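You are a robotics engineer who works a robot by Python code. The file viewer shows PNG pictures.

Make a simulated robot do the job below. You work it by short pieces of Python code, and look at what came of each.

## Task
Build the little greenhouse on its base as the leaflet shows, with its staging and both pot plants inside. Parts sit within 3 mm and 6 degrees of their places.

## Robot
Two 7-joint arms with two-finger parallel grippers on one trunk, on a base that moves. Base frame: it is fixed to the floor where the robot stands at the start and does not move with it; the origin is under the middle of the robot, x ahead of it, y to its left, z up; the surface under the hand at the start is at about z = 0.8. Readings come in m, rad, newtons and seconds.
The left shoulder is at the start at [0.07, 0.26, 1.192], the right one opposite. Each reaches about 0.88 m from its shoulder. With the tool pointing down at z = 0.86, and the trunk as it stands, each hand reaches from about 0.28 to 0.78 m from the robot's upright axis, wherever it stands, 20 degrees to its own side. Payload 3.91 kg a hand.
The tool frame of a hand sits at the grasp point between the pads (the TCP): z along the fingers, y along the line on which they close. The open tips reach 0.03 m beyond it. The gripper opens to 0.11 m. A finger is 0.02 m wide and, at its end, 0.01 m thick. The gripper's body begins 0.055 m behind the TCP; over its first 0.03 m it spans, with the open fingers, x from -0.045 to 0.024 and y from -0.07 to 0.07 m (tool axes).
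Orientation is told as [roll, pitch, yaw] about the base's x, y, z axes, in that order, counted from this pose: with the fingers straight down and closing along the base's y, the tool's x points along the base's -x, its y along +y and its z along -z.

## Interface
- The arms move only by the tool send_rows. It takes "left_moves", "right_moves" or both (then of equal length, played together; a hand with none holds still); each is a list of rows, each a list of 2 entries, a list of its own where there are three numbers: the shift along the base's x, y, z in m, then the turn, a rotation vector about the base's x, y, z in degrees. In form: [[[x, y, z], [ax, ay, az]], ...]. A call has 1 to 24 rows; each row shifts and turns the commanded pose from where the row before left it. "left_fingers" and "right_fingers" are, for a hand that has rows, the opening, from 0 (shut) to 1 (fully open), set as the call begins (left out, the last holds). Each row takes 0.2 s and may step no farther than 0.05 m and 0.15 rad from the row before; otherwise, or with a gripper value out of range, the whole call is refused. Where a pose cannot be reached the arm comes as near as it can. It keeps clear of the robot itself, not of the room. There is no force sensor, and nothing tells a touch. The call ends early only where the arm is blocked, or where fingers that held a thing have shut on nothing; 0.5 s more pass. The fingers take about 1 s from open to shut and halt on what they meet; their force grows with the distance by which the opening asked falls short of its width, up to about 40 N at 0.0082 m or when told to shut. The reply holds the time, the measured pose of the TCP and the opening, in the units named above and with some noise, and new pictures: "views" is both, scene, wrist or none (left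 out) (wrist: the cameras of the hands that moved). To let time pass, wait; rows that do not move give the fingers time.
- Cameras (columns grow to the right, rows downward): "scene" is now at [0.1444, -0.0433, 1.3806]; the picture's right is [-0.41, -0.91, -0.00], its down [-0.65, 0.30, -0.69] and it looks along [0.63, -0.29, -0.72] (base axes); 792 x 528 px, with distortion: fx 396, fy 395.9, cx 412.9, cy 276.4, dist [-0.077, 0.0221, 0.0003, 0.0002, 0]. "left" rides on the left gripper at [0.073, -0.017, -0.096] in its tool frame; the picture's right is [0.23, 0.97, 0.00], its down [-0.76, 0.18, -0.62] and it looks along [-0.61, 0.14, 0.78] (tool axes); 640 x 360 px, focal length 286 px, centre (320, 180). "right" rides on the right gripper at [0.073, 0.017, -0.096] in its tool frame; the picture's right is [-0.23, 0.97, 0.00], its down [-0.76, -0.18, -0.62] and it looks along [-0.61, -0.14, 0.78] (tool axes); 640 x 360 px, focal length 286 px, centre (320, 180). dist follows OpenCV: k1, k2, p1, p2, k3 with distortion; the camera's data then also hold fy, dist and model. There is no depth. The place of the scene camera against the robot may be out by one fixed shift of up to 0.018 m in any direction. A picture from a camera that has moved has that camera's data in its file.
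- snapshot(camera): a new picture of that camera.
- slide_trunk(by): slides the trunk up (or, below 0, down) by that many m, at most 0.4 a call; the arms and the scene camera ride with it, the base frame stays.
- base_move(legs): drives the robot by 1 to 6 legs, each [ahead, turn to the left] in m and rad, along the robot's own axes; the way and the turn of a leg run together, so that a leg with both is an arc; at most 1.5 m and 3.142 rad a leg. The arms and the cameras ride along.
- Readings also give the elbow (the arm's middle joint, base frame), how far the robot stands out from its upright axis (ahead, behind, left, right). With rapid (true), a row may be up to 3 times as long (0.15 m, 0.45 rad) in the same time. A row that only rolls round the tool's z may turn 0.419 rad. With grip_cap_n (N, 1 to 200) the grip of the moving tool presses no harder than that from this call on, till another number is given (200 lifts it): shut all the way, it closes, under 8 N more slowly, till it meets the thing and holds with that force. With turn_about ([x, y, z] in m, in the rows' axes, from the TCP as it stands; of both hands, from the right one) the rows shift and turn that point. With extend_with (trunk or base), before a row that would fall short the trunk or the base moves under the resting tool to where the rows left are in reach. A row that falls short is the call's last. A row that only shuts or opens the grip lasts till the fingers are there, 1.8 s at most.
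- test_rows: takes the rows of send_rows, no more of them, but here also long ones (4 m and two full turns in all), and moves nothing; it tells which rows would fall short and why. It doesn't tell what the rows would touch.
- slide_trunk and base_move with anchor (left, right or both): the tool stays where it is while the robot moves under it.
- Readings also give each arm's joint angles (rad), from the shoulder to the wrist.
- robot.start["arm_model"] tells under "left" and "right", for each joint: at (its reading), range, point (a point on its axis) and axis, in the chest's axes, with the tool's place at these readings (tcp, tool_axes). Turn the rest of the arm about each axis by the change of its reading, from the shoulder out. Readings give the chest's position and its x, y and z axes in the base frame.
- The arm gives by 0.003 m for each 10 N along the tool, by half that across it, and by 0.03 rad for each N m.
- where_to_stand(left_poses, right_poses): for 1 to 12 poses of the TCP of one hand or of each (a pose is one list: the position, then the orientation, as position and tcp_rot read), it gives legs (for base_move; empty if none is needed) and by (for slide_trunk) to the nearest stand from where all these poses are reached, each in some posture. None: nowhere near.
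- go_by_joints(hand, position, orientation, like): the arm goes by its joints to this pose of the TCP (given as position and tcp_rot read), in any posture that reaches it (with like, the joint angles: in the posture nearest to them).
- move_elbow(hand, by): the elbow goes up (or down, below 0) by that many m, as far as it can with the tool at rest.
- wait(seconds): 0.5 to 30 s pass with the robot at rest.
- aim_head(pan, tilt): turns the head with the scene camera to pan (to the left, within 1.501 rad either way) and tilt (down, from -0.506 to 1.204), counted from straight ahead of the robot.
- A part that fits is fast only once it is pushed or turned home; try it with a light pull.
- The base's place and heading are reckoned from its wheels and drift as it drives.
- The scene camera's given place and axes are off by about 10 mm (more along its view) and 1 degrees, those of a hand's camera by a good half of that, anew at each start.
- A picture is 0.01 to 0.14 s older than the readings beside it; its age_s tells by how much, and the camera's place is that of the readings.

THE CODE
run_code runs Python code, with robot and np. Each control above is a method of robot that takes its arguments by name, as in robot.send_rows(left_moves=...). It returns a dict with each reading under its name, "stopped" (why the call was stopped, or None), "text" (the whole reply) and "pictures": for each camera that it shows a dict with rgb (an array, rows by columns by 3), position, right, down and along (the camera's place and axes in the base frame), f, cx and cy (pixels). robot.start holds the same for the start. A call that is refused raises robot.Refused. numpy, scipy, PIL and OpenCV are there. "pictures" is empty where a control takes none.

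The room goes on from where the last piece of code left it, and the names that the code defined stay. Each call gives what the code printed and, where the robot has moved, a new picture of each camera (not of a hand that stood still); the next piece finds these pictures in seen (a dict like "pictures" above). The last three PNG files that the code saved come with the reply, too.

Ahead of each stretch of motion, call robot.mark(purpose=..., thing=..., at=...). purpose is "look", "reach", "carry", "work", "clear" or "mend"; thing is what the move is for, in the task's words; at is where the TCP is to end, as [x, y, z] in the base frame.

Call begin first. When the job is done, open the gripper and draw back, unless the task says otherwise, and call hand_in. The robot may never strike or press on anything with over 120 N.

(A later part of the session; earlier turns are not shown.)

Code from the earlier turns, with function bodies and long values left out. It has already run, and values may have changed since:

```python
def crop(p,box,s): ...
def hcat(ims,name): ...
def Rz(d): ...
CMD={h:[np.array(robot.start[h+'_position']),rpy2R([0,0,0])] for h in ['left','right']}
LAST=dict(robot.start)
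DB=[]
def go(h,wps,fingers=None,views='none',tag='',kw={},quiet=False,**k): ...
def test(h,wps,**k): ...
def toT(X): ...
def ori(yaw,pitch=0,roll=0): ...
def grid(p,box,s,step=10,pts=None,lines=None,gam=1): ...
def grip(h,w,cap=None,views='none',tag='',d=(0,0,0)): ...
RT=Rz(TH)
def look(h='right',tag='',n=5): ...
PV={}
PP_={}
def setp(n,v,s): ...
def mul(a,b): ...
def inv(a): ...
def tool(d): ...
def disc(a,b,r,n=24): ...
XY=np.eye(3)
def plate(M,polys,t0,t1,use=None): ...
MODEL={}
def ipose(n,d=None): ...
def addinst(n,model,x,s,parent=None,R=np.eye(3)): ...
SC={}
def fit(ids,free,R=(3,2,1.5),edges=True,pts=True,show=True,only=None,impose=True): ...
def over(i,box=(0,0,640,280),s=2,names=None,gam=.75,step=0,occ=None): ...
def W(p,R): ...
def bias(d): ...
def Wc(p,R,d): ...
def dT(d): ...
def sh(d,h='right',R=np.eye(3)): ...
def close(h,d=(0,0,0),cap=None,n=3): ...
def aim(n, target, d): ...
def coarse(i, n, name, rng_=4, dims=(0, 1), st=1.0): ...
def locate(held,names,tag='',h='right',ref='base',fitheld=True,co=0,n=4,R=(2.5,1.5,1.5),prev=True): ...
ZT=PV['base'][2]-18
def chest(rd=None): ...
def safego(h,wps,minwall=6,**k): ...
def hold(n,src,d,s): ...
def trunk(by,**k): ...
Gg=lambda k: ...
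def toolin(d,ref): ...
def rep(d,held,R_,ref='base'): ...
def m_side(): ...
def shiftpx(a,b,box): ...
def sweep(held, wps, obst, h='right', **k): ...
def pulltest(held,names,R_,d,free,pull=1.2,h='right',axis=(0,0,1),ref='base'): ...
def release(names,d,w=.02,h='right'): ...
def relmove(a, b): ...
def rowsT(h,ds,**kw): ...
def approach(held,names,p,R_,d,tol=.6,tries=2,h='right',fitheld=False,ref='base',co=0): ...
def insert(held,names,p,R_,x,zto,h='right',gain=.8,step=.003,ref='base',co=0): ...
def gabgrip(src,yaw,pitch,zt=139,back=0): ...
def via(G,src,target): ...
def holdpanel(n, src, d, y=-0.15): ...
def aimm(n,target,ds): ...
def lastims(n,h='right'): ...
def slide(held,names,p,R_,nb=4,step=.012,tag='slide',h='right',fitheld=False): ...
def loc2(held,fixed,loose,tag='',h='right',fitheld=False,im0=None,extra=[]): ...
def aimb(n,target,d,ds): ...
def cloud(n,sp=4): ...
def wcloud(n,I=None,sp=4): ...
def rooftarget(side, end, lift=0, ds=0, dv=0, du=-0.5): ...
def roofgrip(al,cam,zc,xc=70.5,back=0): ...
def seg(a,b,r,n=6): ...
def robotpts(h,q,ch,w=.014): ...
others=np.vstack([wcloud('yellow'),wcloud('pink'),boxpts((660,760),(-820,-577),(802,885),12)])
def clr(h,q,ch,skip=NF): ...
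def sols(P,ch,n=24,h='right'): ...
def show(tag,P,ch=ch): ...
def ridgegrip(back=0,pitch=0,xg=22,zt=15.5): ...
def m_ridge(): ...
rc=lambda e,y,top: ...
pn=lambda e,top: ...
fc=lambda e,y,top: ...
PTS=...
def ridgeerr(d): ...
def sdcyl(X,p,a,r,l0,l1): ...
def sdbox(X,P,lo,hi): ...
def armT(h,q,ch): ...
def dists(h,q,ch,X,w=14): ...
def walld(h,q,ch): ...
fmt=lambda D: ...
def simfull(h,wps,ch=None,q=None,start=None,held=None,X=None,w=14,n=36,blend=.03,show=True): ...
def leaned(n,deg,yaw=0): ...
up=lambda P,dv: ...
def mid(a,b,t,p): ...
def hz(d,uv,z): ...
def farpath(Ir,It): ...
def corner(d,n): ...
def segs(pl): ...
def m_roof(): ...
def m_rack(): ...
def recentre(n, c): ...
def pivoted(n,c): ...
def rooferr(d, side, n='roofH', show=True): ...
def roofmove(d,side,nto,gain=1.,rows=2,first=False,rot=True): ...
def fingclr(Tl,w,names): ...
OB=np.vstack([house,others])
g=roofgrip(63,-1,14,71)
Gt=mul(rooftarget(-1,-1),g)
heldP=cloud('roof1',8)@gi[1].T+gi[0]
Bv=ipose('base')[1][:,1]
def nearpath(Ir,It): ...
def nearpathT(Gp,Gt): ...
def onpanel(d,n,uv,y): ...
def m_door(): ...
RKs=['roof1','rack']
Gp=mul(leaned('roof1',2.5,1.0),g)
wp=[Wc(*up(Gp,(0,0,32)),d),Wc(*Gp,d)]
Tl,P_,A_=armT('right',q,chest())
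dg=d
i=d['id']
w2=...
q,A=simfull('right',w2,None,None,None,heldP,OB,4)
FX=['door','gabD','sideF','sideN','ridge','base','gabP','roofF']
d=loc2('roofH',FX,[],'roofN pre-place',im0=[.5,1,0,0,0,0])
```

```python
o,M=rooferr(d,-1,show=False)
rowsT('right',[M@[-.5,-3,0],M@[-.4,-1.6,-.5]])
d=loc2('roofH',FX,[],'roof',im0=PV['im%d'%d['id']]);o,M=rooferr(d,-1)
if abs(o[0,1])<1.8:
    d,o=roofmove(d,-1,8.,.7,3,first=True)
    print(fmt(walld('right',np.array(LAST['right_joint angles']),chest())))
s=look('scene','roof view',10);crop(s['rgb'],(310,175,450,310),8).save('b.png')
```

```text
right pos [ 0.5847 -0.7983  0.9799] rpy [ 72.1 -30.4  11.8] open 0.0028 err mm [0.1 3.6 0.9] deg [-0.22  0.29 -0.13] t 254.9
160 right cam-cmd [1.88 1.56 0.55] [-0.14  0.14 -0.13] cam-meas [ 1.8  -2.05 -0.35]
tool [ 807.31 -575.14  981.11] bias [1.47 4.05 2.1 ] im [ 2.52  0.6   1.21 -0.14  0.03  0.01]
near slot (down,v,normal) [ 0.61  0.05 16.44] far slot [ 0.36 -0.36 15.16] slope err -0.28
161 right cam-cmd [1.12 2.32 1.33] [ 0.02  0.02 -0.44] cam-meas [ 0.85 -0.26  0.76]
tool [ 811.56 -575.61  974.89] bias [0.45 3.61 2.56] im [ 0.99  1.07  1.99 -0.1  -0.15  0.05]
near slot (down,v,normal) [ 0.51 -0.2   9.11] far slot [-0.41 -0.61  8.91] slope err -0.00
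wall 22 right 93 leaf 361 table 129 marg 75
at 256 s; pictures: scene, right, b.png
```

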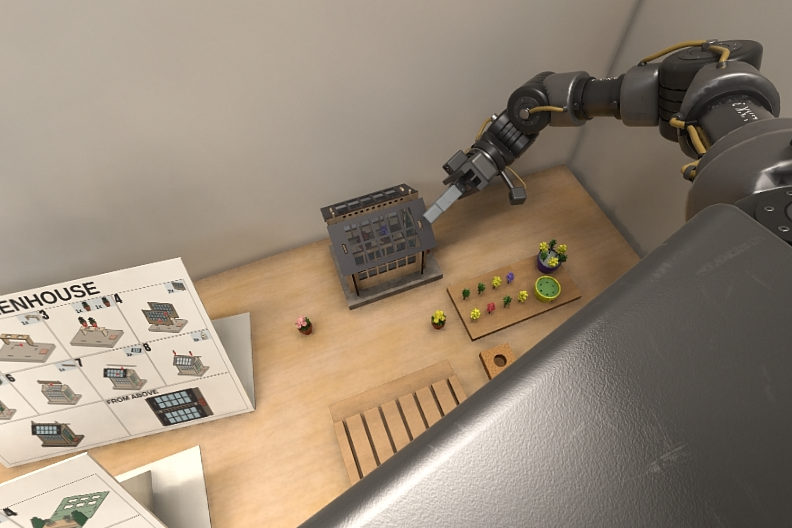

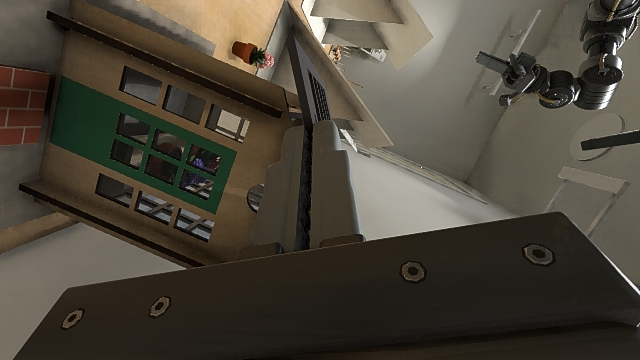

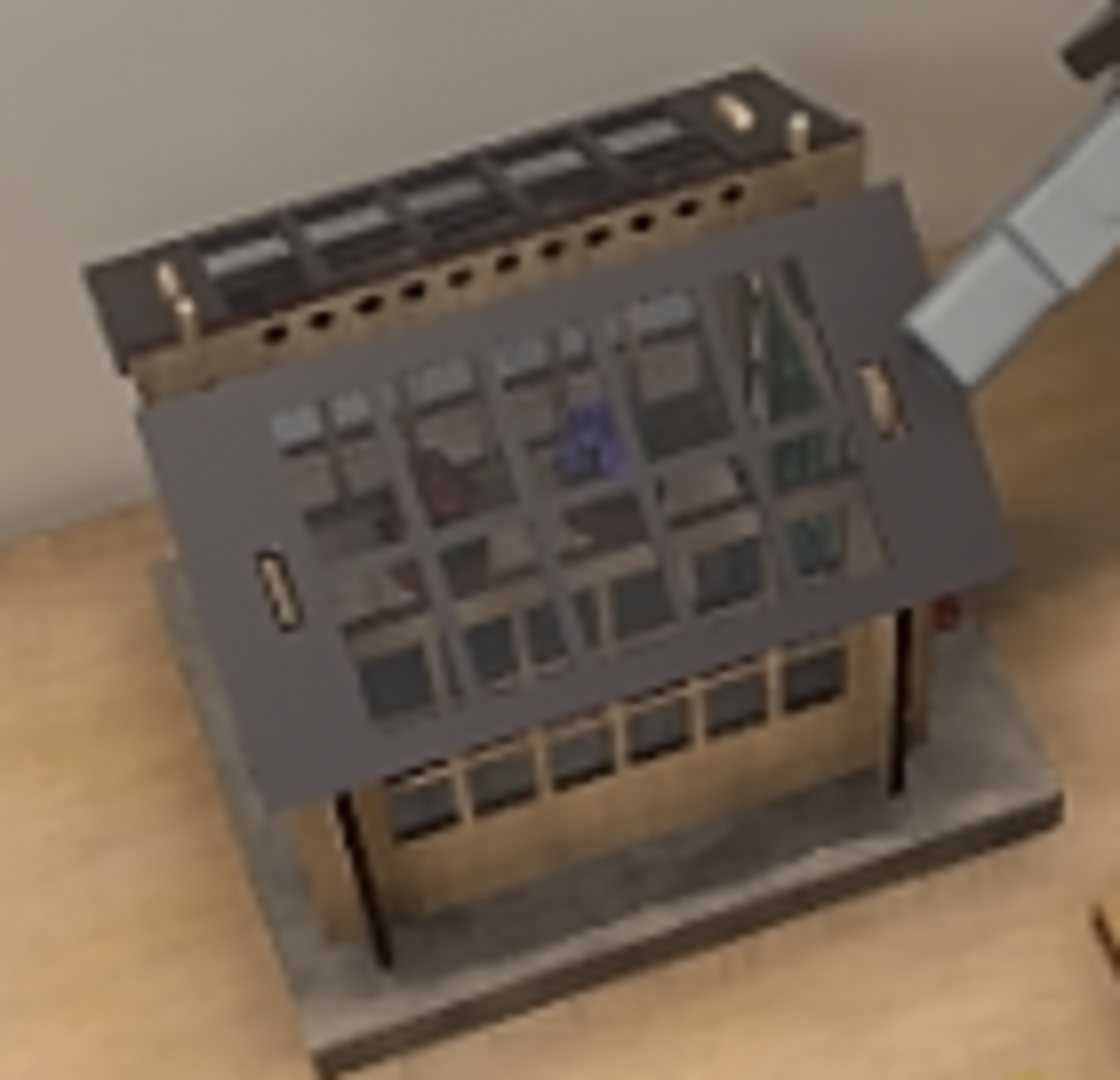

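```python
robot.mark(purpose='work',thing='roof panel',at=[float(x) for x in aim('roofH',rooftarget(-1,-1),d)[0]])
d,o=roofmove(d,-1,2.5,.6,4,first=True)
fit([d['id']],['gripF'],R=(3,2,1.5),show=False);print(PV['gripF'].round(2));o,M=rooferr(d,-1)
if o[:,2].max()<4.2:
    n_=o[:,2].mean()+1.6;e=-o[:,:2].mean(0)*.6
    rowsT('right',[M@[e[0],e[1],-n_/3],M@[0,0,-n_/3],M@[0,0,-n_/3],(0,0,0)])
    dp=loc2('roofH',FX,[],'roofN press',im0=PV['im%d'%d['id']]);fit([dp['id']],['gripF'],R=(3,2,1.5),show=False);print(PV['gripF'].round(2));rooferr(dp,-1);d=dp
s=look('scene','roof view',10);crop(s['rgb'],(310,175,450,310),8).save('b.png');over(d['id'],(0,0,360,260),3).save('a.png')
```

```text
163 right cam-cmd [0.11 1.07 2.85] [ 0.04 -0.   -0.11] cam-meas [1.15 0.68 0.43]
tool [ 815.77 -576.29  970.58] bias [0.49 2.73 3.4 ] im [ 1.6   2.68  0.98 -0.15 -0.27 -0.05]
near slot (down,v,normal) [-0.21 -0.9   3.2 ] far slot [-0.15 -1.3   3.33] slope err 0.15
[-0.22 -0.01 25.36  0.55  0.02  0.34]
near slot (down,v,normal) [-0.24 -0.91  3.01] far slot [-0.19 -1.32  1.91] slope err 0.10
right pos [ 0.5958 -0.803   0.9663] rpy [ 72.7 -30.9  12.1] open 0.0028 err mm [-0.2  1.8  2.5] deg [ 0.19 -0.05 -0.01] t 257.9
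164 right cam-cmd [0.67 0.65 3.2 ] [ 0.15 -0.06  0.02] cam-meas [ 0.83 -1.18  0.68]
tool [ 817.9  -575.31  967.86] bias [0.38 3.11 4.08] im [ 1.1   1.43  1.56 -0.3  -0.12 -0.03]
[-0.24  0.01 25.36  0.53  0.01  0.34]
near slot (down,v,normal) [-0.35  0.12 -0.3 ] far slot [-0.08 -0.29 -1.14] slope err -0.04
at 258 s; pictures: scene, right, b.png, a.png
```

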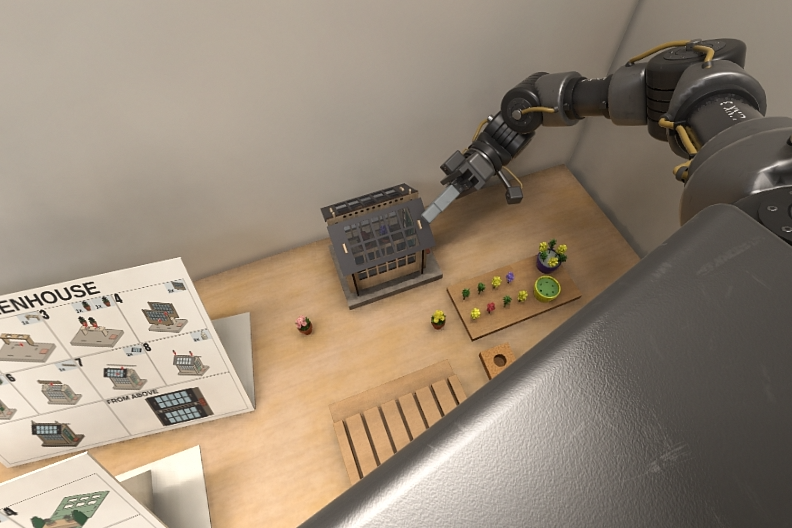

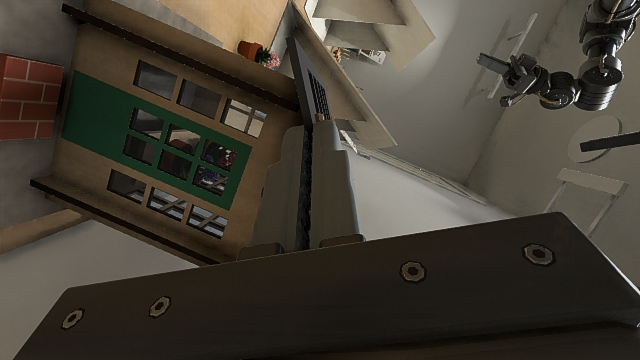

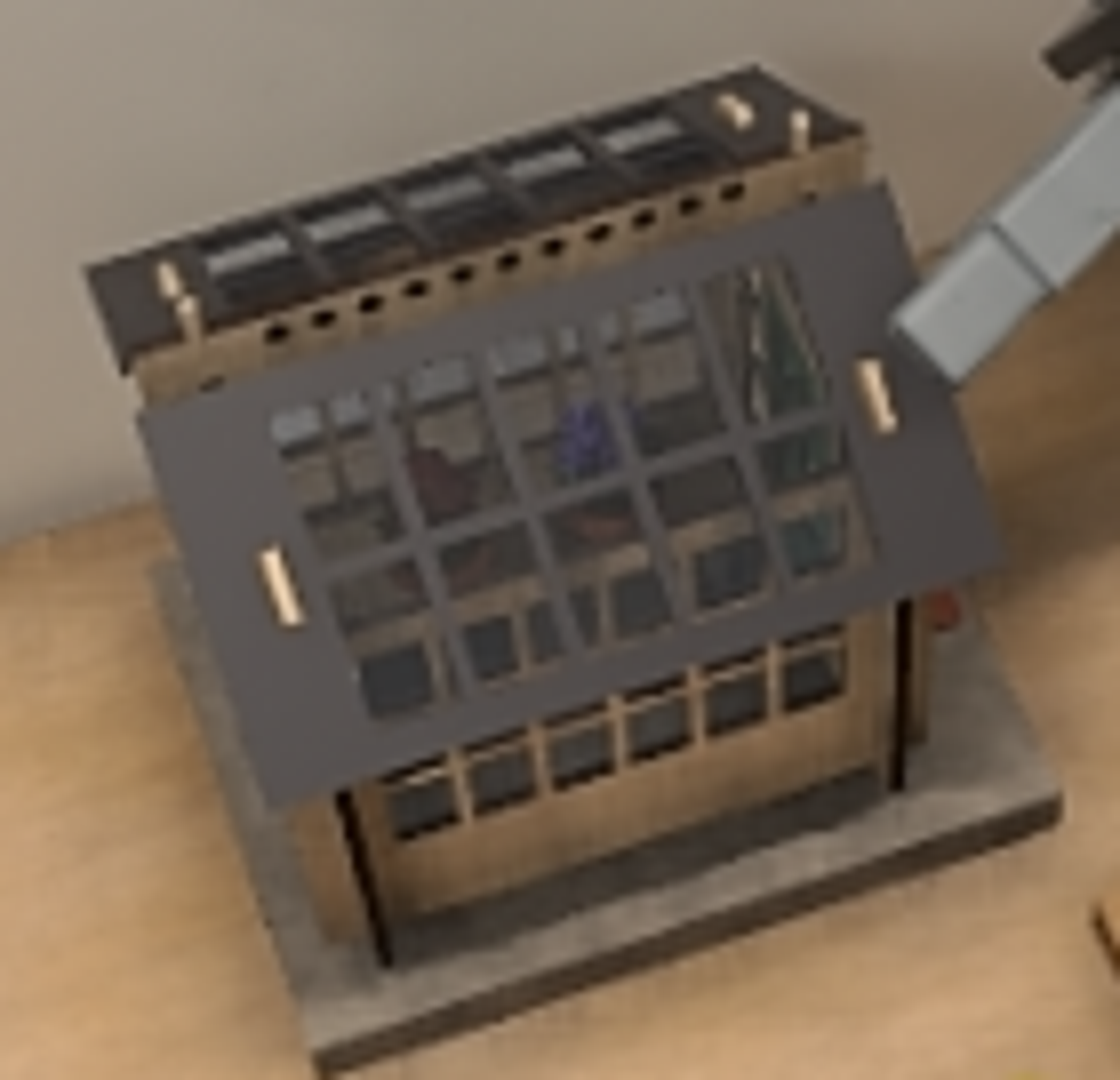

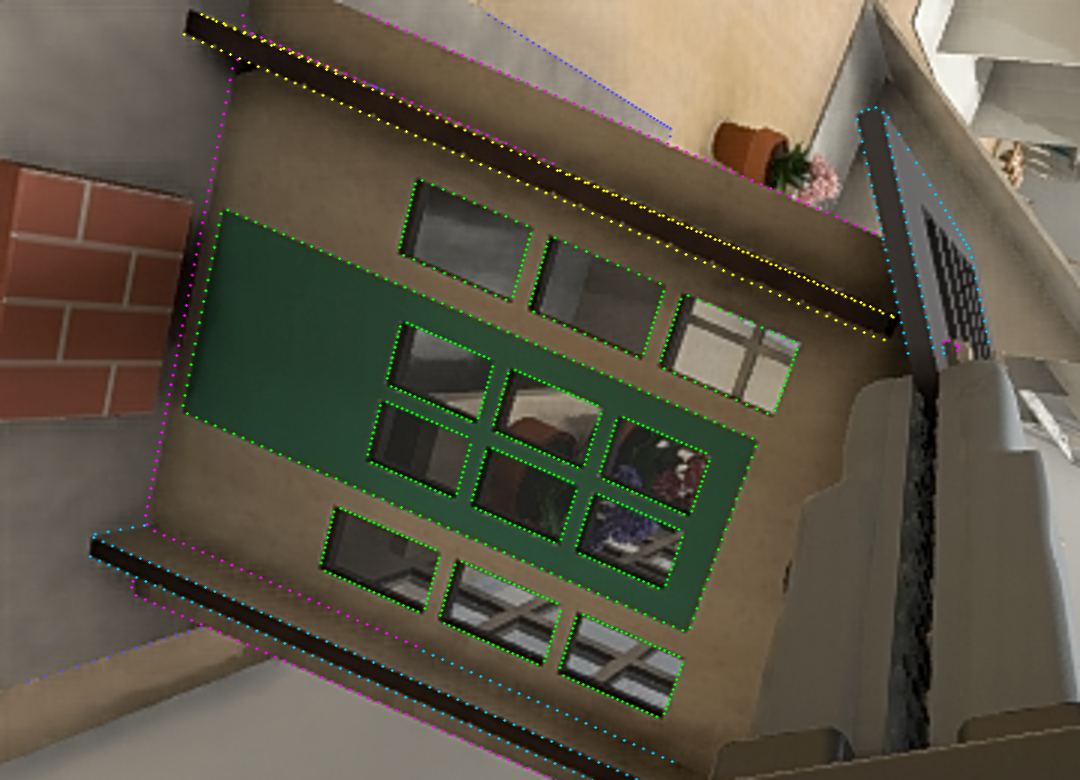

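```python
print(fingclr(tool(dp),14,['gabD','sideN','ridge','roofF']))
robot.mark(purpose='clear',thing='roof panel',at=[float(x) for x in CMD['right'][0]+dT((-10,-25,0))])
grip('right',.013,d=dT(M@[.2,-.2,1.0]))
Pn=mul(inv(ipose('base')),rooftarget(-1,-1));addinst('roofN','roof',np.r_[Pn[0],0,0,0],[.7,.5,.7,.3,.5,.3],'base',Pn[1])
d=loc2(None,FX,['roofN'],'roofN released',im0=PV['im161']);rooferr(d,-1,'roofN')
s=look('scene','roof view',10);crop(s['rgb'],(310,175,450,310),8).save('b.png');over(d['id'],(0,0,360,260),3).save('a.png')
hcat([grid(DB[k],b,10,10,gam=.8) for k,b in((109,(100,110,140,140)),(110,(72,122,112,152)),(122,(122,110,162,140)),(123,(100,113,140,143)))],'c.png')
```

```text
{'gabD': np.float64(2.6), 'sideN': np.float64(6.6), 'ridge': np.float64(14.8), 'roofF': np.float64(27.4)}
right pos [ 0.596  -0.8031  0.9663] rpy [ 72.7 -30.9  12.1] open 0.013 err mm [0.8 1.7 1.8] deg [ 0.2  -0.11 -0.01] t 258.8
166 right cam-cmd [1.66 0.47 2.48] [ 0.11 -0.1   0.  ] cam-meas [ 0.86 -1.2   0.67]
tool [ 818.29 -575.76  967.68] bias [1.51 2.84 3.2 ] im [ 1.27  1.01  1.38 -0.17 -0.06 -0.08] ('roofN', [-41.69, -0.0, 136.27, -0.17, -0.04, -0.16])
near slot (down,v,normal) [ 0.41  0.3  -0.14] far slot [ 0.31 -0.1  -0.31] slope err 0.04
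at 259 s; pictures: scene, right, b.png, a.png, c.png
```

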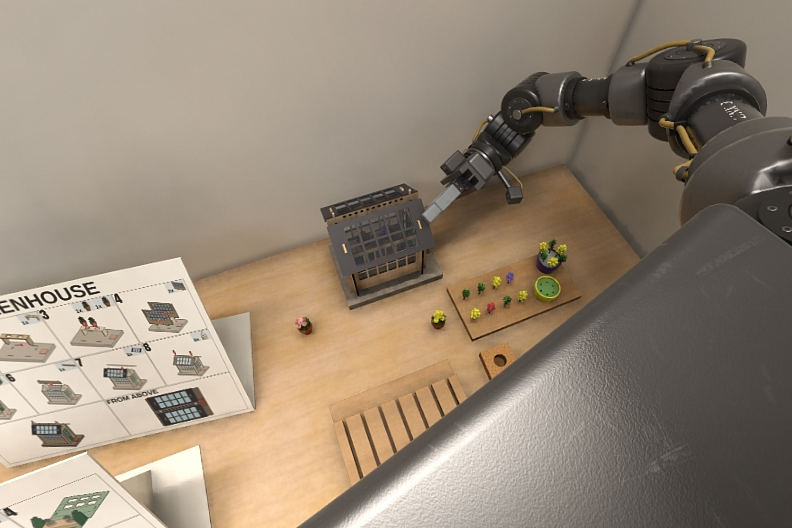

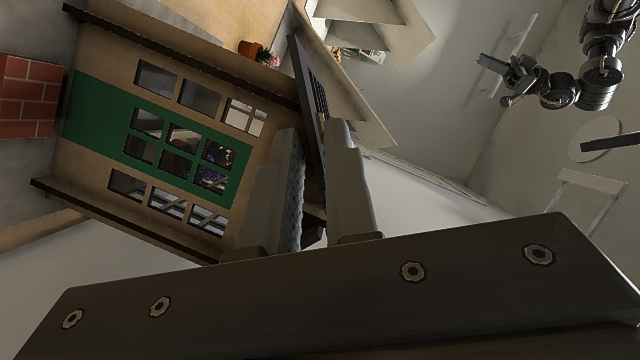

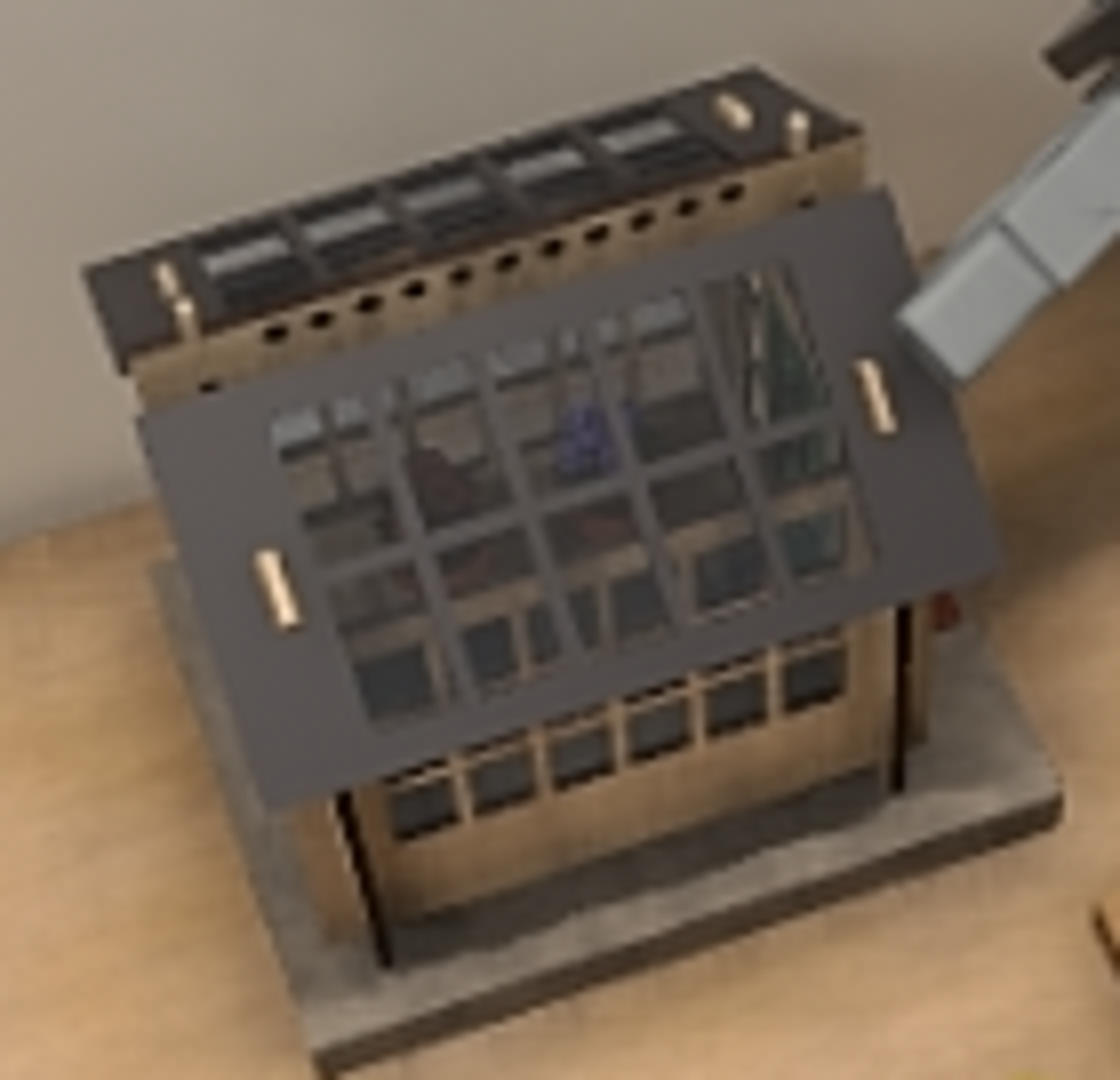

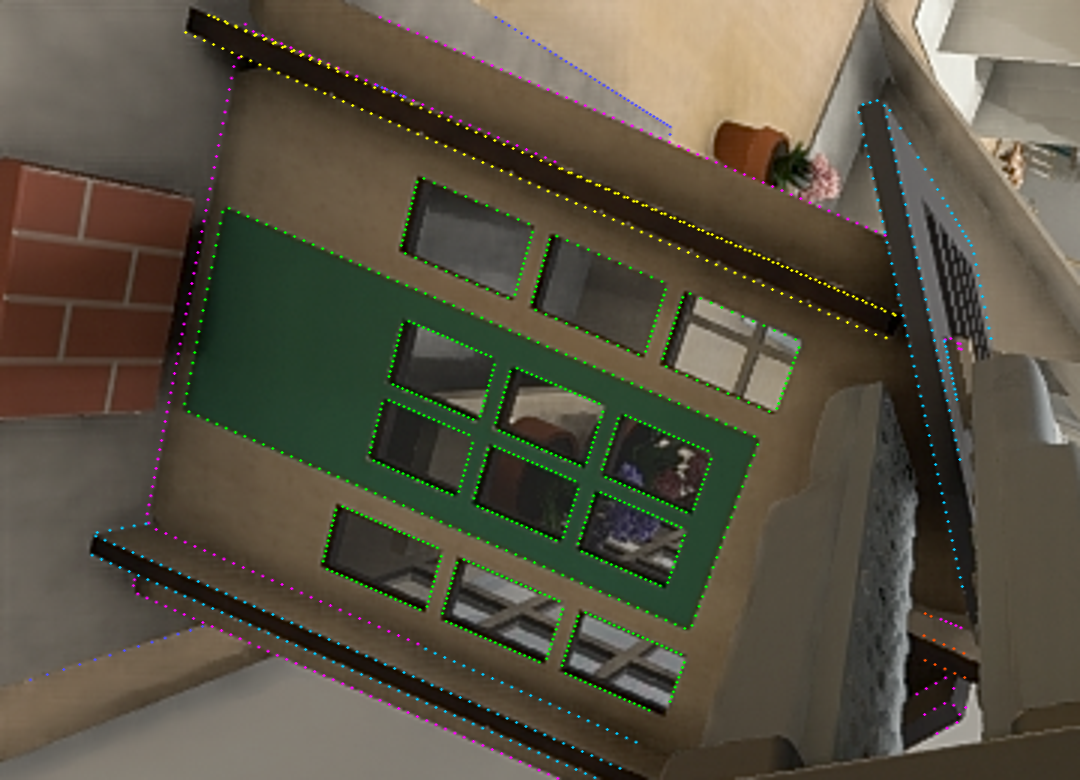

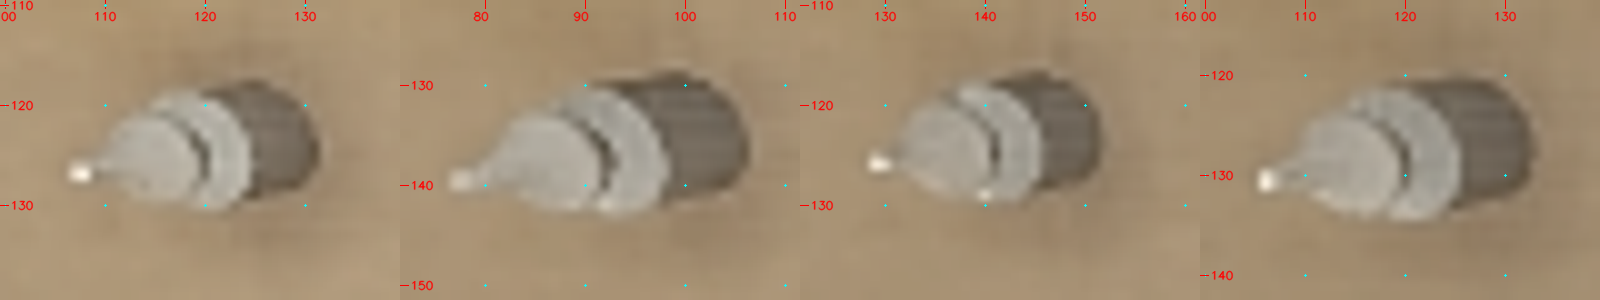

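```python
def m_fin():
    r,h_,r2,z2,zt=PV['gfin']
    return [plate(XY,[disc(0,0,r,20)],0,h_),plate(XY,[disc(0,0,r2,16)],z2-1,z2,[(1,)]),plate(XY,[disc(0,0,r2*.7,12)],z2,z2+3.5,[()]),plate(XY,[disc(0,0,r2*.35,10)],z2+3.5,zt,[()])]
MODEL['fin']=m_fin;setp('gfin',np.array([6.3,12.6,4.8,17,28.]),[.5,1.5,.6,2,3]);addinst('fin2','fin',np.array([486.3,-700.4,ZT+.4,0,0,0]),[5,5,.5,.01,.01,.01])
for k,tp,ct,cb in((109,(107.5,126.8),(118.7,124.6),(125.6,123.4)),(110,(77.8,139.8),(91.8,136.6),(100,135)),(122,(129.4,125.7),(139.7,123.9),(146.1,122.6)),(123,(106.1,130.5),(119,127.9),(126.6,126.5))):
    PTS+=[(k,'fin2',lambda:[0,0,PV['gfin'][4]],tp,.3),(k,'fin2',lambda:[0,0,PV['gfin'][1]],ct,.4),(k,'fin2',[0,0,0],cb,.5)];SC[k]=SC[k]+['fin2']
fit([109,110,122,123],['fin2','gfin'],edges=False,impose=[]);fit([109,110,122,123],['fin2','gfin'],R=(1.5,1.2),only=['fin2'],impose=[])
house=np.vstack([wcloud(n) for n in('base','sideF','sideN','gabD','gabP','ridge','roofF','roofN')]);OB=np.vstack([house,others])
def fingrip(I,yaw,pitch,back=0,zt=4.3,xo=0):
    R=I[1]@ori(yaw,pitch);tip=I[0]+[0,0,zt+back]+xo*R[:,0];return (tip-29.5*R[:,2],R)
cur=(toT(CMD['right'][0])*1000,RT.T@CMD['right'][1])
r1=up(cur,-24*Bv+M[:,0]*6)
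q1,A=simfull('right',[W(*r1)],n=6)
c=chest();c=(c[0]+[0,0,.10],c[1])
for yaw,pt in((90,0),(80,-12),(90,-20),(45,-12),(20,-10),(0,0)):
    Gf=fingrip(ipose('fin2'),yaw,pt);print(yaw,pt)
    wp=[W(*mid(cur,Gf,.6,(620,-650,1010))),W(*up(Gf,(8,0,70))),W(*up(Gf,(0,0,32))),W(*Gf)]
    q,A=simfull('right',wp,c,q1,W(*up(r1,(0,0,100))),w=30)
    Gq=fingrip(mul(ipose('ridge'),(np.array([65.5,0,30]),Rz(90))),90,pt)
    q,A=simfull('right',[W(*up(Gf,(10,0,90))),W(*mid(Gf,Gq,.8,(760,-570,1060))),W(*up(Gq,(0,0,35))),W(*Gq)],c,q,W(*Gf),w=12)
```

```text
fin2 [ 486.4  -698.19  802.24    0.     -0.      0.  ] +- [0.11 0.47 0.48 0.01 0.01 0.01]
gfin [ 6.3  10.67  4.8  17.   26.98] +- [0.5  0.43 0.6  2.   0.37]
{}
fin2 [ 486.43 -698.22  801.87   -0.     -0.     -0.  ] +- [0.06 0.38 0.44 0.01 0.01 0.01]
gfin [ 6.61 10.76  4.86 17.05 27.31] +- [0.08 0.2  0.09 0.25 0.25]
{(109, 'fin2'): (32, 0.07), (110, 'fin2'): (37, 0.16), (122, 'fin2'): (35, 0.11), (123, 'fin2'): (36, 0.1)}
   fing 3@0 body 60@0 cam 55@100 j7 104@100 j6 117@100 j5 144@100 fore 188@100 wall 13@0 right 95@100 leaf 364@0 table 116@100 marg 72@100 ik -0@100 q2 102@0 [ 1.09  1.04 -1.68  1.29 -0.75  1.21  1.27]
90 0
   fing 50@0 body 106@2 cam 155@2 j7 149@100 j6 169@100 j5 182@100 fore 214@100 wall 18@0 right 15@63 leaf 381@0 table 4@100 marg 19@77 ik -0@97 q2 104@0 [ 0.5   1.13 -2.06  2.07 -0.08 -0.88  0.49]
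   fing 4@100 body 80@100 cam 135@100 j7 135@100 j6 169@0 j5 182@0 fore 214@0 wall 47@100 right 20@16 leaf 305@100 table 4@0 marg 8@38 ik -0@19 q2 70@100 [ 1.49  0.7  -1.91  1.76 -1.2  -0.14  1.3 ]
80 -12
   fing 50@0 body 106@0 cam 155@0 j7 142@100 j6 164@100 j5 149@100 fore 176@100 wall 18@0 right 29@50 leaf 381@0 table 1@100 marg 16@77 ik -0@86 q2 91@100 [ 0.65  0.91 -2.1   2.06 -0.75 -1.05  1.36]
   fing 4@100 body 79@100 cam 135@100 j7 133@100 j6 164@0 j5 149@0 fore 176@0 wall 46@100 right 97@2 leaf 282@100 table 1@0 marg 1@30 ik -0@13 q2 54@100 [ 1.5   0.54 -1.94  1.68 -1.38 -0.14  1.42]
90 -20
   fing 50@0 body 106@5 cam 155@0 j7 145@100 j6 176@100 j5 136@100 fore 154@100 wall 18@0 right 40@47 leaf 381@0 table 0@100 marg 1@86 ik -0@88 q2 52@91 [ 0.79  0.59 -2.36  2.02 -1.17 -1.04  1.9 ]
   fing 4@100 body 75@100 cam 135@100 j7 122@100 j6 155@100 j5 136@0 fore 154@0 wall 55@100 right 201@0 leaf 256@100 table 0@0 marg 1@16 ik -2@19 q2 37@100 [ 1.61  0.37 -2.2   1.64 -1.3  -0.03  1.52]
45 -12
   fing 50@0 body 105@100 cam 155@0 j7 127@100 j6 144@100 j5 144@100 fore 179@100 wall 18@0 right 19@50 leaf 381@0 table 1@100 marg 20@75 ik -0@0 q2 99@100 [ 0.61  0.99 -1.96  2.03 -0.78 -0.87  1.85]
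   fing 4@100 body 79@100 cam 135@100 j7 127@0 j6 144@0 j5 144@0 fore 179@0 wall 46@100 right 74@11 leaf 282@100 table 1@0 marg 1@41 ik -0@41 q2 54@100 [ 1.5   0.54 -1.95  1.68 -1.37 -0.14  1.42]
20 -10
   fing 50@0 body 106@100 cam 155@0 j7 125@100 j6 141@100 j5 150@100 fore 190@100 wall 18@0 right 10@55 leaf 381@0 table 2@100 marg 21@72 ik -0@0 q2 104@0 [ 0.53  1.07 -1.87  2.03 -0.64 -0.78  2.08]
   fing 4@100 body 79@100 cam 135@100 j7 125@0 j6 141@0 j5 150@0 fore 190@0 wall 45@100 right 46@13 leaf 287@100 table 2@0 marg 1@47 ik -0@47 q2 57@100 [ 1.48  0.57 -1.9   1.7  -1.37 -0.16  1.4 ]
0 0
   fing 50@0 body 106@0 cam 155@0 j7 149@100 j6 168@100 j5 183@100 fore 217@100 wall 18@0 right -3@58 leaf 381@0 table 4@100 marg 17@72 ik -0@97 q2 104@0 [ 0.34  1.15 -1.84  2.07 -0.15 -0.89  2.02]
   fing 4@100 body 80@100 cam 135@100 j7 135@100 j6 168@0 j5 183@0 fore 217@0 wall 43@100 right 17@13 leaf 305@100 table 4@0 marg 2@80 ik -0@16 q2 73@100 [ 1.34  0.73 -1.66  1.74 -1.36 -0.21  1.26]
at 259 s; pictures: none, as the robot has not moved
```

```python
for yaw,pt in((80,-12),(85,-15)):
  Gf=fingrip(ipose('fin2'),yaw,pt,zt=4.8,xo=2)
  for a,b in(((.7,(700,-575,1020)),(1,(560,-660,930))),((.6,(720,-545,1030)),(1,(590,-620,940)))):
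    print(yaw,pt,a)
    wp=[W(*mid(cur,Gf,*a)),W(*mid(cur,Gf,*b)),W(*up(Gf,(0,0,34))),W(*Gf)]
    q,A=simfull('right',wp,c,q1,W(*up(r1,(0,0,100))),w=30);print(A['right'][::2].round(),A['marg'][::2].round())
  Gq=fingrip(mul(ipose('ridge'),(np.array([65.5,0,30]),Rz(90))),90,pt)
  q,A=simfull('right',[W(*up(Gf,(10,0,60))),W(*mid(Gf,Gq,.5,(620,-640,940))),W(*mid(Gf,Gq,.8,(770,-580,1050))),W(*up(Gq,(0,0,35))),W(*Gq)],c,q,W(*Gf),w=12);print(A['marg'][::2].round(),A['fing'][::2].round())
```

```text
80 -12 (0.7, (700, -575, 1020))
   fing 50@0 body 88@33 cam 155@0 j7 143@100 j6 164@100 j5 150@100 fore 177@100 wall 18@0 right 77@25 leaf 371@50 table 2@100 marg 16@80 ik -0@94 q2 82@83 [ 0.67  0.92 -2.12  2.07 -0.73 -1.05  1.35]
[ 95.  88.  83.  79.  77.  77.  79.  84.  91. 100. 108. 109. 113. 123. 137. 139. 122. 102.  98.] [72. 69. 66. 63. 60. 56. 53. 48. 44. 38. 33. 27. 22. 19. 17. 18. 26. 33. 44.]
80 -12 (0.6, (720, -545, 1030))
   fing 45@69 body 75@33 cam 155@0 j7 132@38 j6 165@100 j5 150@100 fore 177@100 wall 18@0 right 83@19 leaf 347@44 table 2@100 marg 9@75 ik -0@94 q2 71@75 [ 0.67  0.91 -2.13  2.07 -0.73 -1.05  1.36]
[ 95.  89.  85.  83.  84.  87.  92. 101. 110. 116. 122. 133. 151. 176. 179. 158. 133. 105.  99.] [72. 69. 66. 63. 60. 57. 53. 48. 43. 39. 33. 27. 21. 11.  9. 16. 27. 33. 44.]
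   fing 4@100 body 79@100 cam 135@100 j7 133@100 j6 165@0 j5 150@0 fore 177@0 wall 45@100 right 97@5 leaf 282@100 table 2@0 marg 1@69 ik -0@94 q2 54@100 [ 1.48  0.54 -1.92  1.68 -1.39 -0.15  1.41]
[44. 35. 27. 23. 19. 15. 13. 11.  8.  6.  4.  3.  1.  1.  1.  1.  1.  3.  7.] [148. 144. 136. 116.  93.  72.  49.  35.  40.  55.  72.  75.  69.  64.  57.  42.  25.  21.   4.]
85 -15 (0.7, (700, -575, 1020))
   fing 50@0 body 86@33 cam 155@0 j7 141@41 j6 169@100 j5 142@100 fore 167@100 wall 18@0 right 80@25 leaf 368@52 table 2@100 marg 7@83 ik -0@94 q2 72@83 [ 0.72  0.81 -2.2   2.06 -0.92 -1.08  1.53]
[ 95.  89.  85.  81.  80.  80.  83.  88.  97. 107. 118. 122. 128. 141. 162. 172. 159. 140. 129.] [72. 68. 65. 62. 58. 55. 51. 47. 42. 37. 31. 28. 22. 18. 10.  7. 15. 30. 37.]
85 -15 (0.6, (720, -545, 1030))
   fing 44@69 body 74@33 cam 155@0 j7 130@38 j6 170@100 j5 142@100 fore 167@100 wall 18@0 right 86@16 leaf 344@47 table 2@100 marg 2@77 ik -0@94 q2 62@77 [ 0.72  0.81 -2.21  2.06 -0.91 -1.07  1.53]
[ 95.  90.  87.  86.  87.  90.  97. 106. 117. 126. 133. 145. 166. 196. 209. 193. 172. 144. 130.] [72. 69. 65. 62. 59. 55. 51. 46. 41. 36. 32. 26. 18.  8.  2.  6. 14. 29. 36.]
   fing 4@100 body 79@100 cam 135@100 j7 129@100 j6 166@100 j5 142@0 fore 167@0 wall 47@100 right 130@0 leaf 275@100 table 2@0 marg 1@55 ik -0@94 q2 49@100 [ 1.51  0.49 -1.98  1.66 -1.4  -0.13  1.45]
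[36. 36. 20. 11.  9.  7.  6.  5.  4.  2.  1.  1.  1.  1.  1.  1.  1.  3.  7.] [150. 146. 137. 117.  93.  72.  49.  34.  41.  55.  72.  76.  69.  65.  57.  42.  25.  20.   4.]
at 259 s; pictures: none, as the robot has not moved
```

```python
yawF,ptF=80,-10;Gf=fingrip(ipose('fin2'),yawF,ptF,zt=4.3,xo=1.5)
go('right',[W(*r1)],step=.012,fingers=.013)
robot.mark(purpose='reach',thing='finial',at=[float(x) for x in W(*Gf)[0]])
trunk(.10)
wp=[W(*mid(cur,Gf,.7,(700,-575,1020))),W(*mid(cur,Gf,1,(560,-660,930))),W(*up(Gf,(0,0,36)))]
q,A=simfull('right',wp+[W(*Gf)],w=30);assert A['right'].min()>55
safego('right',wp,fingers=.03,blend=.03,step=.035)
d=look('right','fin2 pre');i=d['id'];SC[i]=['rack','fin2'];setp('im%d'%i,np.zeros(6),[1,1,1,.12,.12,.12]);coarse(i,'fin2','im%d'%i,4,(0,1),.5);fit([i],[],R=(3,2.5,2,1.5));print(bias(d)[0].round(2),toolin(d,'fin2'))
over(i,(0,0,640,280),2).save('a.png');hcat([over(i,(270,50,340,130),8),grid(d,(270,50,340,130),8,10)],'b.png')
```

```text
right pos [ 0.5829 -0.8251  0.9615] rpy [ 72.7 -30.9  12.1] open 0.013 err mm [0.5 0.6 0.4] deg [ 0.2  -0.11 -0.01] t 260.0
trunk 0.09899999999999998 None
right pos [ 0.5841 -0.8245  1.0633] rpy [ 72.7 -30.9  12.1] open 0.013 err mm [1.7 1.2 3.2] deg [ 0.19 -0.05 -0.01] t 261.9
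   fing 49@0 body 88@33 cam 154@0 j7 144@100 j6 164@100 j5 156@100 fore 183@100 wall 18@0 right 74@25 leaf 373@50 table 2@100 marg 17@75 ik -0@91 q2 86@80 [ 0.66  0.96 -2.15  2.08 -0.58 -1.04  1.21]
clear: wall 18 (end 243) leaflet 373 rightwall 74 table 38 ikerr 0.1 q [ 0.73  0.98 -2.16  2.2  -0.76 -1.09  1.38]
17 every row is in reach
right pos [ 0.2459 -0.8115  0.8752] rpy [-0.1 10.  61.9] open 0.0297 err mm [0.2 0.5 3.7] deg [ 0.   -0.06  0.15] t 266.0
q [0.705, 0.988, -2.117, 2.206, -0.792, -1.094, 1.391] chest z 1.4183
168 right cam-cmd [0.05 0.3  3.48] [-0.05 -0.04  0.09] cam-meas [-0.12 -0.21 -0.23]
im168 [ 0.02  2.32  0.33  0.04  0.01 -0.  ] +- [0.2  0.25 0.89 0.12 0.12 0.12]
{(168, 'fin2'): (33, 0.14)}
[0.02 2.86 4.04] (array([ 0.65,  6.45, 73.65]), array([-0.05,  9.97, 80.11]))
at 266 s; pictures: scene, right, left, a.png, b.png
```

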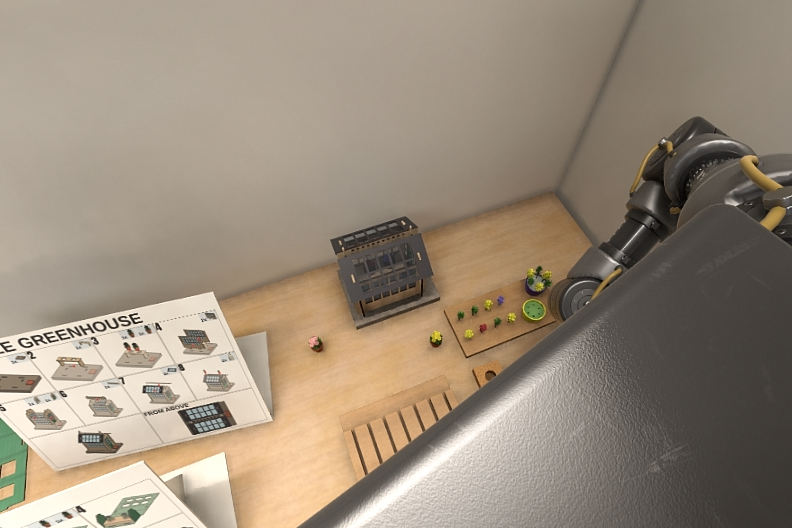

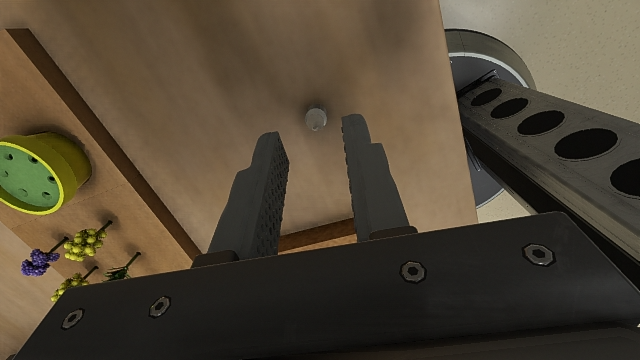

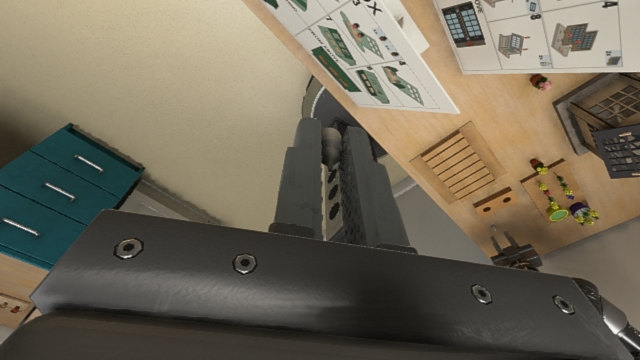

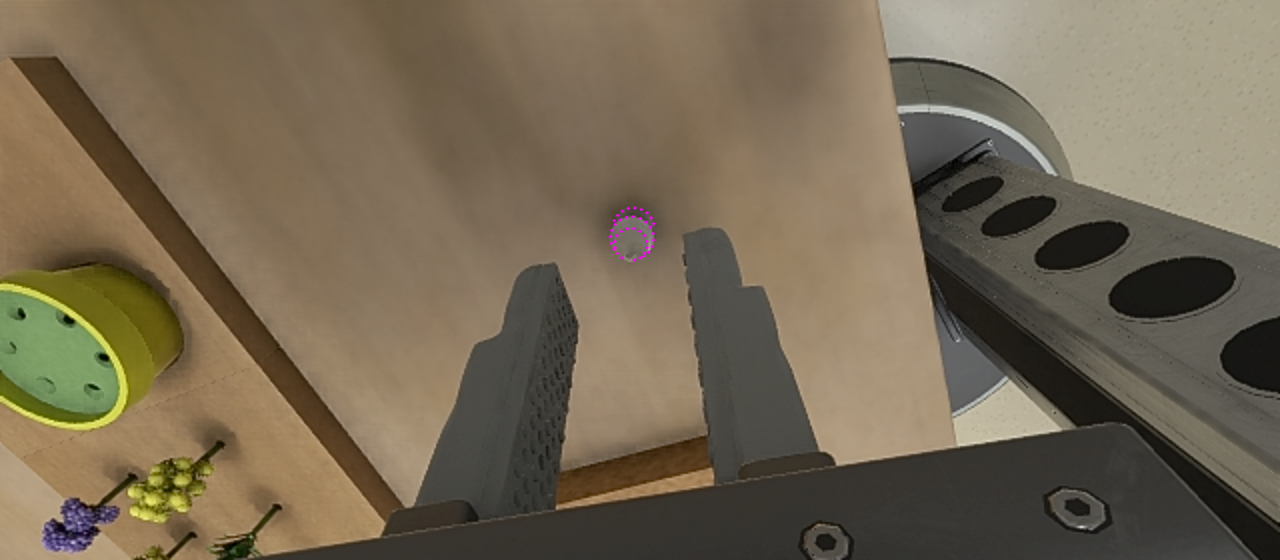

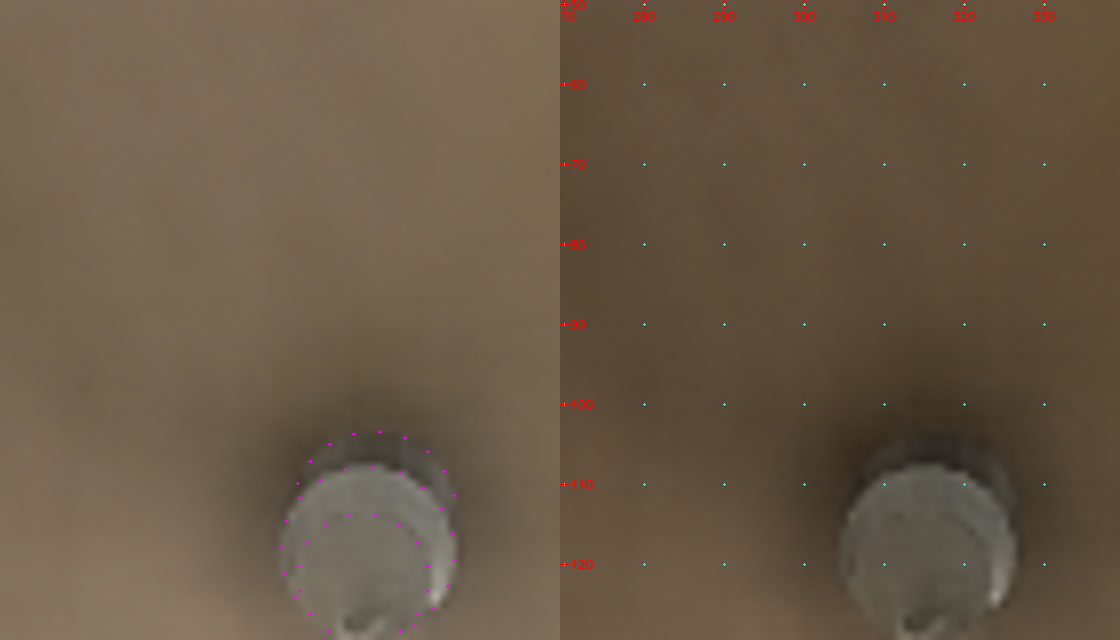

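```python
b,Rb=bias(d);b[2]=2.4
go('right',[W(Gf[0]-b,Rb.T@Gf[1])],step=.012,fingers=.024)
d0=d;d=look('right','fin2 at');i=d['id'];SC[i]=['fin2'];setp('im%d'%i,np.zeros(6),[1,1,1,.12,.12,.12]);coarse(i,'fin2','im%d'%i,4,(0,1),.5);fit([i],[],R=(3,2.5,2,1.5));print(bias(d)[0].round(2),toolin(d,'fin2'));corner(d,'fin2')
hcat([over(i,(280,105,350,185),8),grid(d,(280,105,350,185),8,10,gam=.6)],'b.png')
```

```text
right pos [ 0.2441 -0.8138  0.835 ] rpy [-0.1 10.  61.9] open 0.0238 err mm [-0.7  0.9  1.9] deg [ 0.01 -0.12  0.26] t 267.4
169 right cam-cmd [ 0.1  -0.16  0.81] [ 0.03 -0.06  0.2 ] cam-meas [ 0.82 -1.07 -1.1 ]
im169 [ 0.6   2.73  0.22  0.01 -0.    0.  ] +- [0.19 0.25 0.79 0.12 0.12 0.12]
{(169, 'fin2'): (36, 0.2)}
[-0.37  3.38  2.13] (array([ 0.24,  4.11, 33.35]), array([-0.03,  9.97, 80.11]))
tip corners in fin2 [[1.01, 8.44, 2.62], [-2.25, -10.28, 5.96]]
at 267 s; pictures: scene, right, b.png
```

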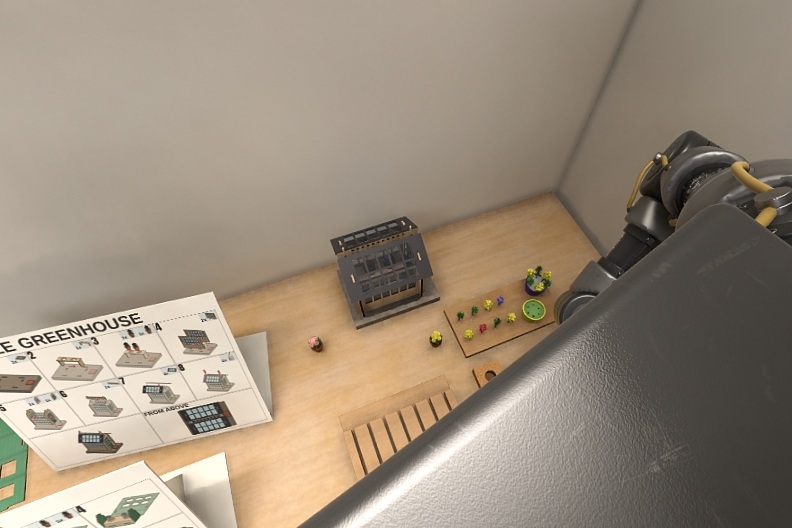

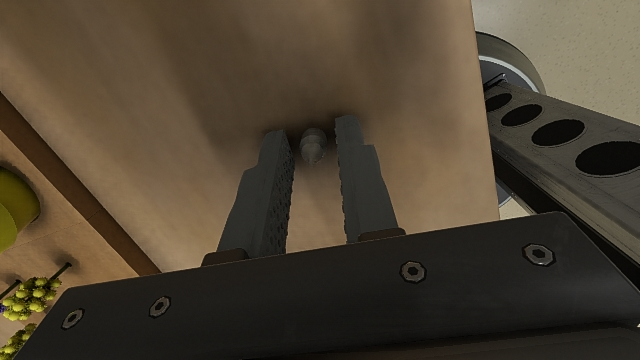

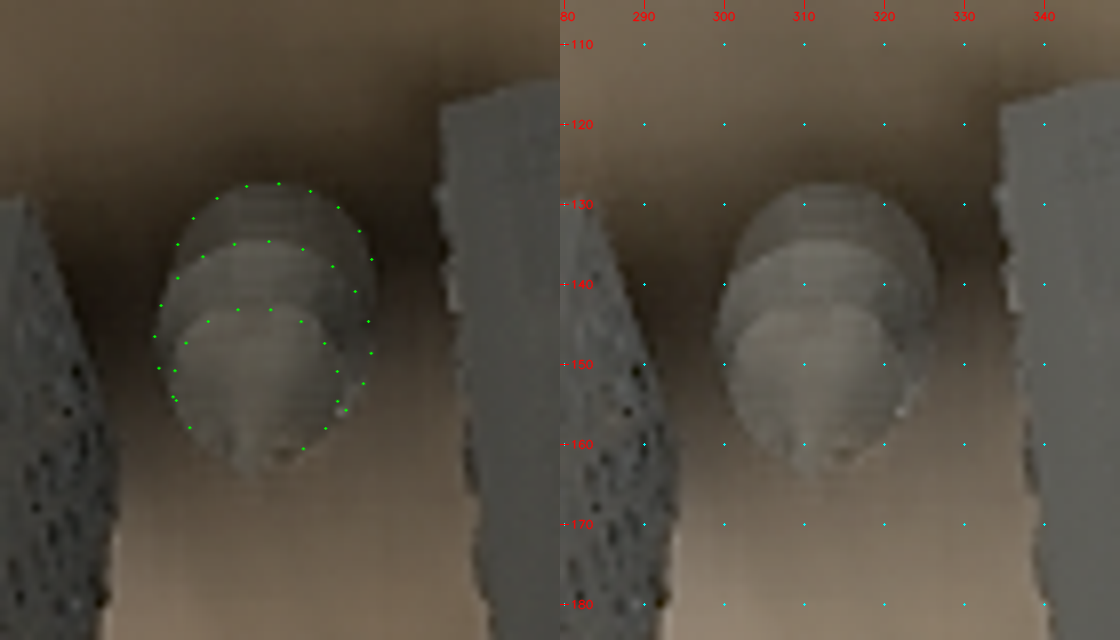

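```python
fit([109,110,122,123,168,169],['fin2','gfin'],R=(1.5,1.2),only=['fin2'],impose=[168,169])
d0=d;close('right',cap=25)
if LAST['right_opening']>.0135:close('right')
d=look('right','fin2 grip');i=d['id'];setp('im%d'%i,np.zeros(6),[1,1,1,.12,.12,.12]);PV['im%d'%i]=PV['im169'].copy()
hold('finH','fin2',d0,[.4,.4,.5,.3,.5,.01]);PV['finH'][1]=0;PP_['finH'][0][1]=0;print(PV['finH'].round(2));SC[i]=['finH'];fit([i],['finH'],R=(2.5,2,1.5),impose=[])
hcat([over(i,(280,105,350,185),8),grid(d,(280,105,350,185),8,10,gam=.6)],'b.png')
def pinpose(e,z,yaw=10): return mul(ipose('ridge'),(np.array([e*65.55,0,PV['gridge'][1]+z]),Rz(90+yaw)))
Gq=mul(pinpose(1,0),inv(mul(inv(tool(d)),ipose('finH',d))))
w2=[sh((6,0,55)),W(*mid(Gf,Gq,.5,(615,-645,955))),W(*mid(Gf,Gq,.8,(770,-580,1062)))]+[aimb('finH',pinpose(1,z_),d,[DB[k] for k in(135,136)]) for z_ in(38,18)]
q,A=simfull('right',w2,w=12);print(A['marg'][::2].round(),A['fing'][::2].round());test('right',w2,blend=.03);
```

```text
fin2 [ 486.39 -698.85  801.2     0.     -0.     -0.  ] +- [0.05 0.31 0.37 0.01 0.01 0.01]
gfin [ 6.66 10.71  5.02 17.04 27.28] +- [0.05 0.19 0.06 0.22 0.25]
im168 [-0.13  1.54  0.27  0.02  0.01 -0.  ] +- [0.22 0.45 0.91 0.12 0.12 0.12]
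im169 [ 0.42  1.88  0.2   0.   -0.01  0.  ] +- [0.21 0.46 0.81 0.12 0.12 0.12]
{(109, 'fin2'): (36, 0.09), (110, 'fin2'): (36, 0.15), (122, 'fin2'): (35, 0.13), (123, 'fin2'): (36, 0.16), (168, 'fin2'): (32, 0.1), (169, 'fin2'): (38, 0.17)}
right pos [ 0.2443 -0.813   0.8331] rpy [ 0.1 10.  61.9] open 0.0121 err mm [-0.5  1.7  0. ] deg [ 0.06 -0.02  0.24] t 268.3
170 right cam-cmd [ 1.25  0.61 -0.29] [ 0.02 -0.07  0.17] cam-meas [ 1.77 -1.11 -0.3 ]
[-2.1   0.   34.15  0.    0.    0.  ]
finH [-2.21  0.07 34.14 -0.   -0.28 -0.  ] +- [0.24 0.24 0.42 0.3  0.42 0.01]
{(170, 'finH'): (9, 0.23)}
   fing 11@100 body 96@100 cam 151@100 j7 143@0 j6 162@0 j5 155@0 fore 183@0 wall 47@100 right 78@5 leaf 291@100 table -0@0 marg 2@80 ik -0@97 q2 58@100 [ 1.51  0.58 -1.9   1.73 -1.39 -0.13  1.42]
[44. 36. 28. 23. 21. 19. 18. 14. 12.  9.  8.  6.  5.  4.  3.  2.  3.  4.  7.] [148. 146. 138. 119.  98.  78.  61.  49.  52.  65.  80.  88.  81.  75.  70.  56.  36.  28.  11.]
14 every row is in reach
at 268 s; pictures: scene, right, b.png
```

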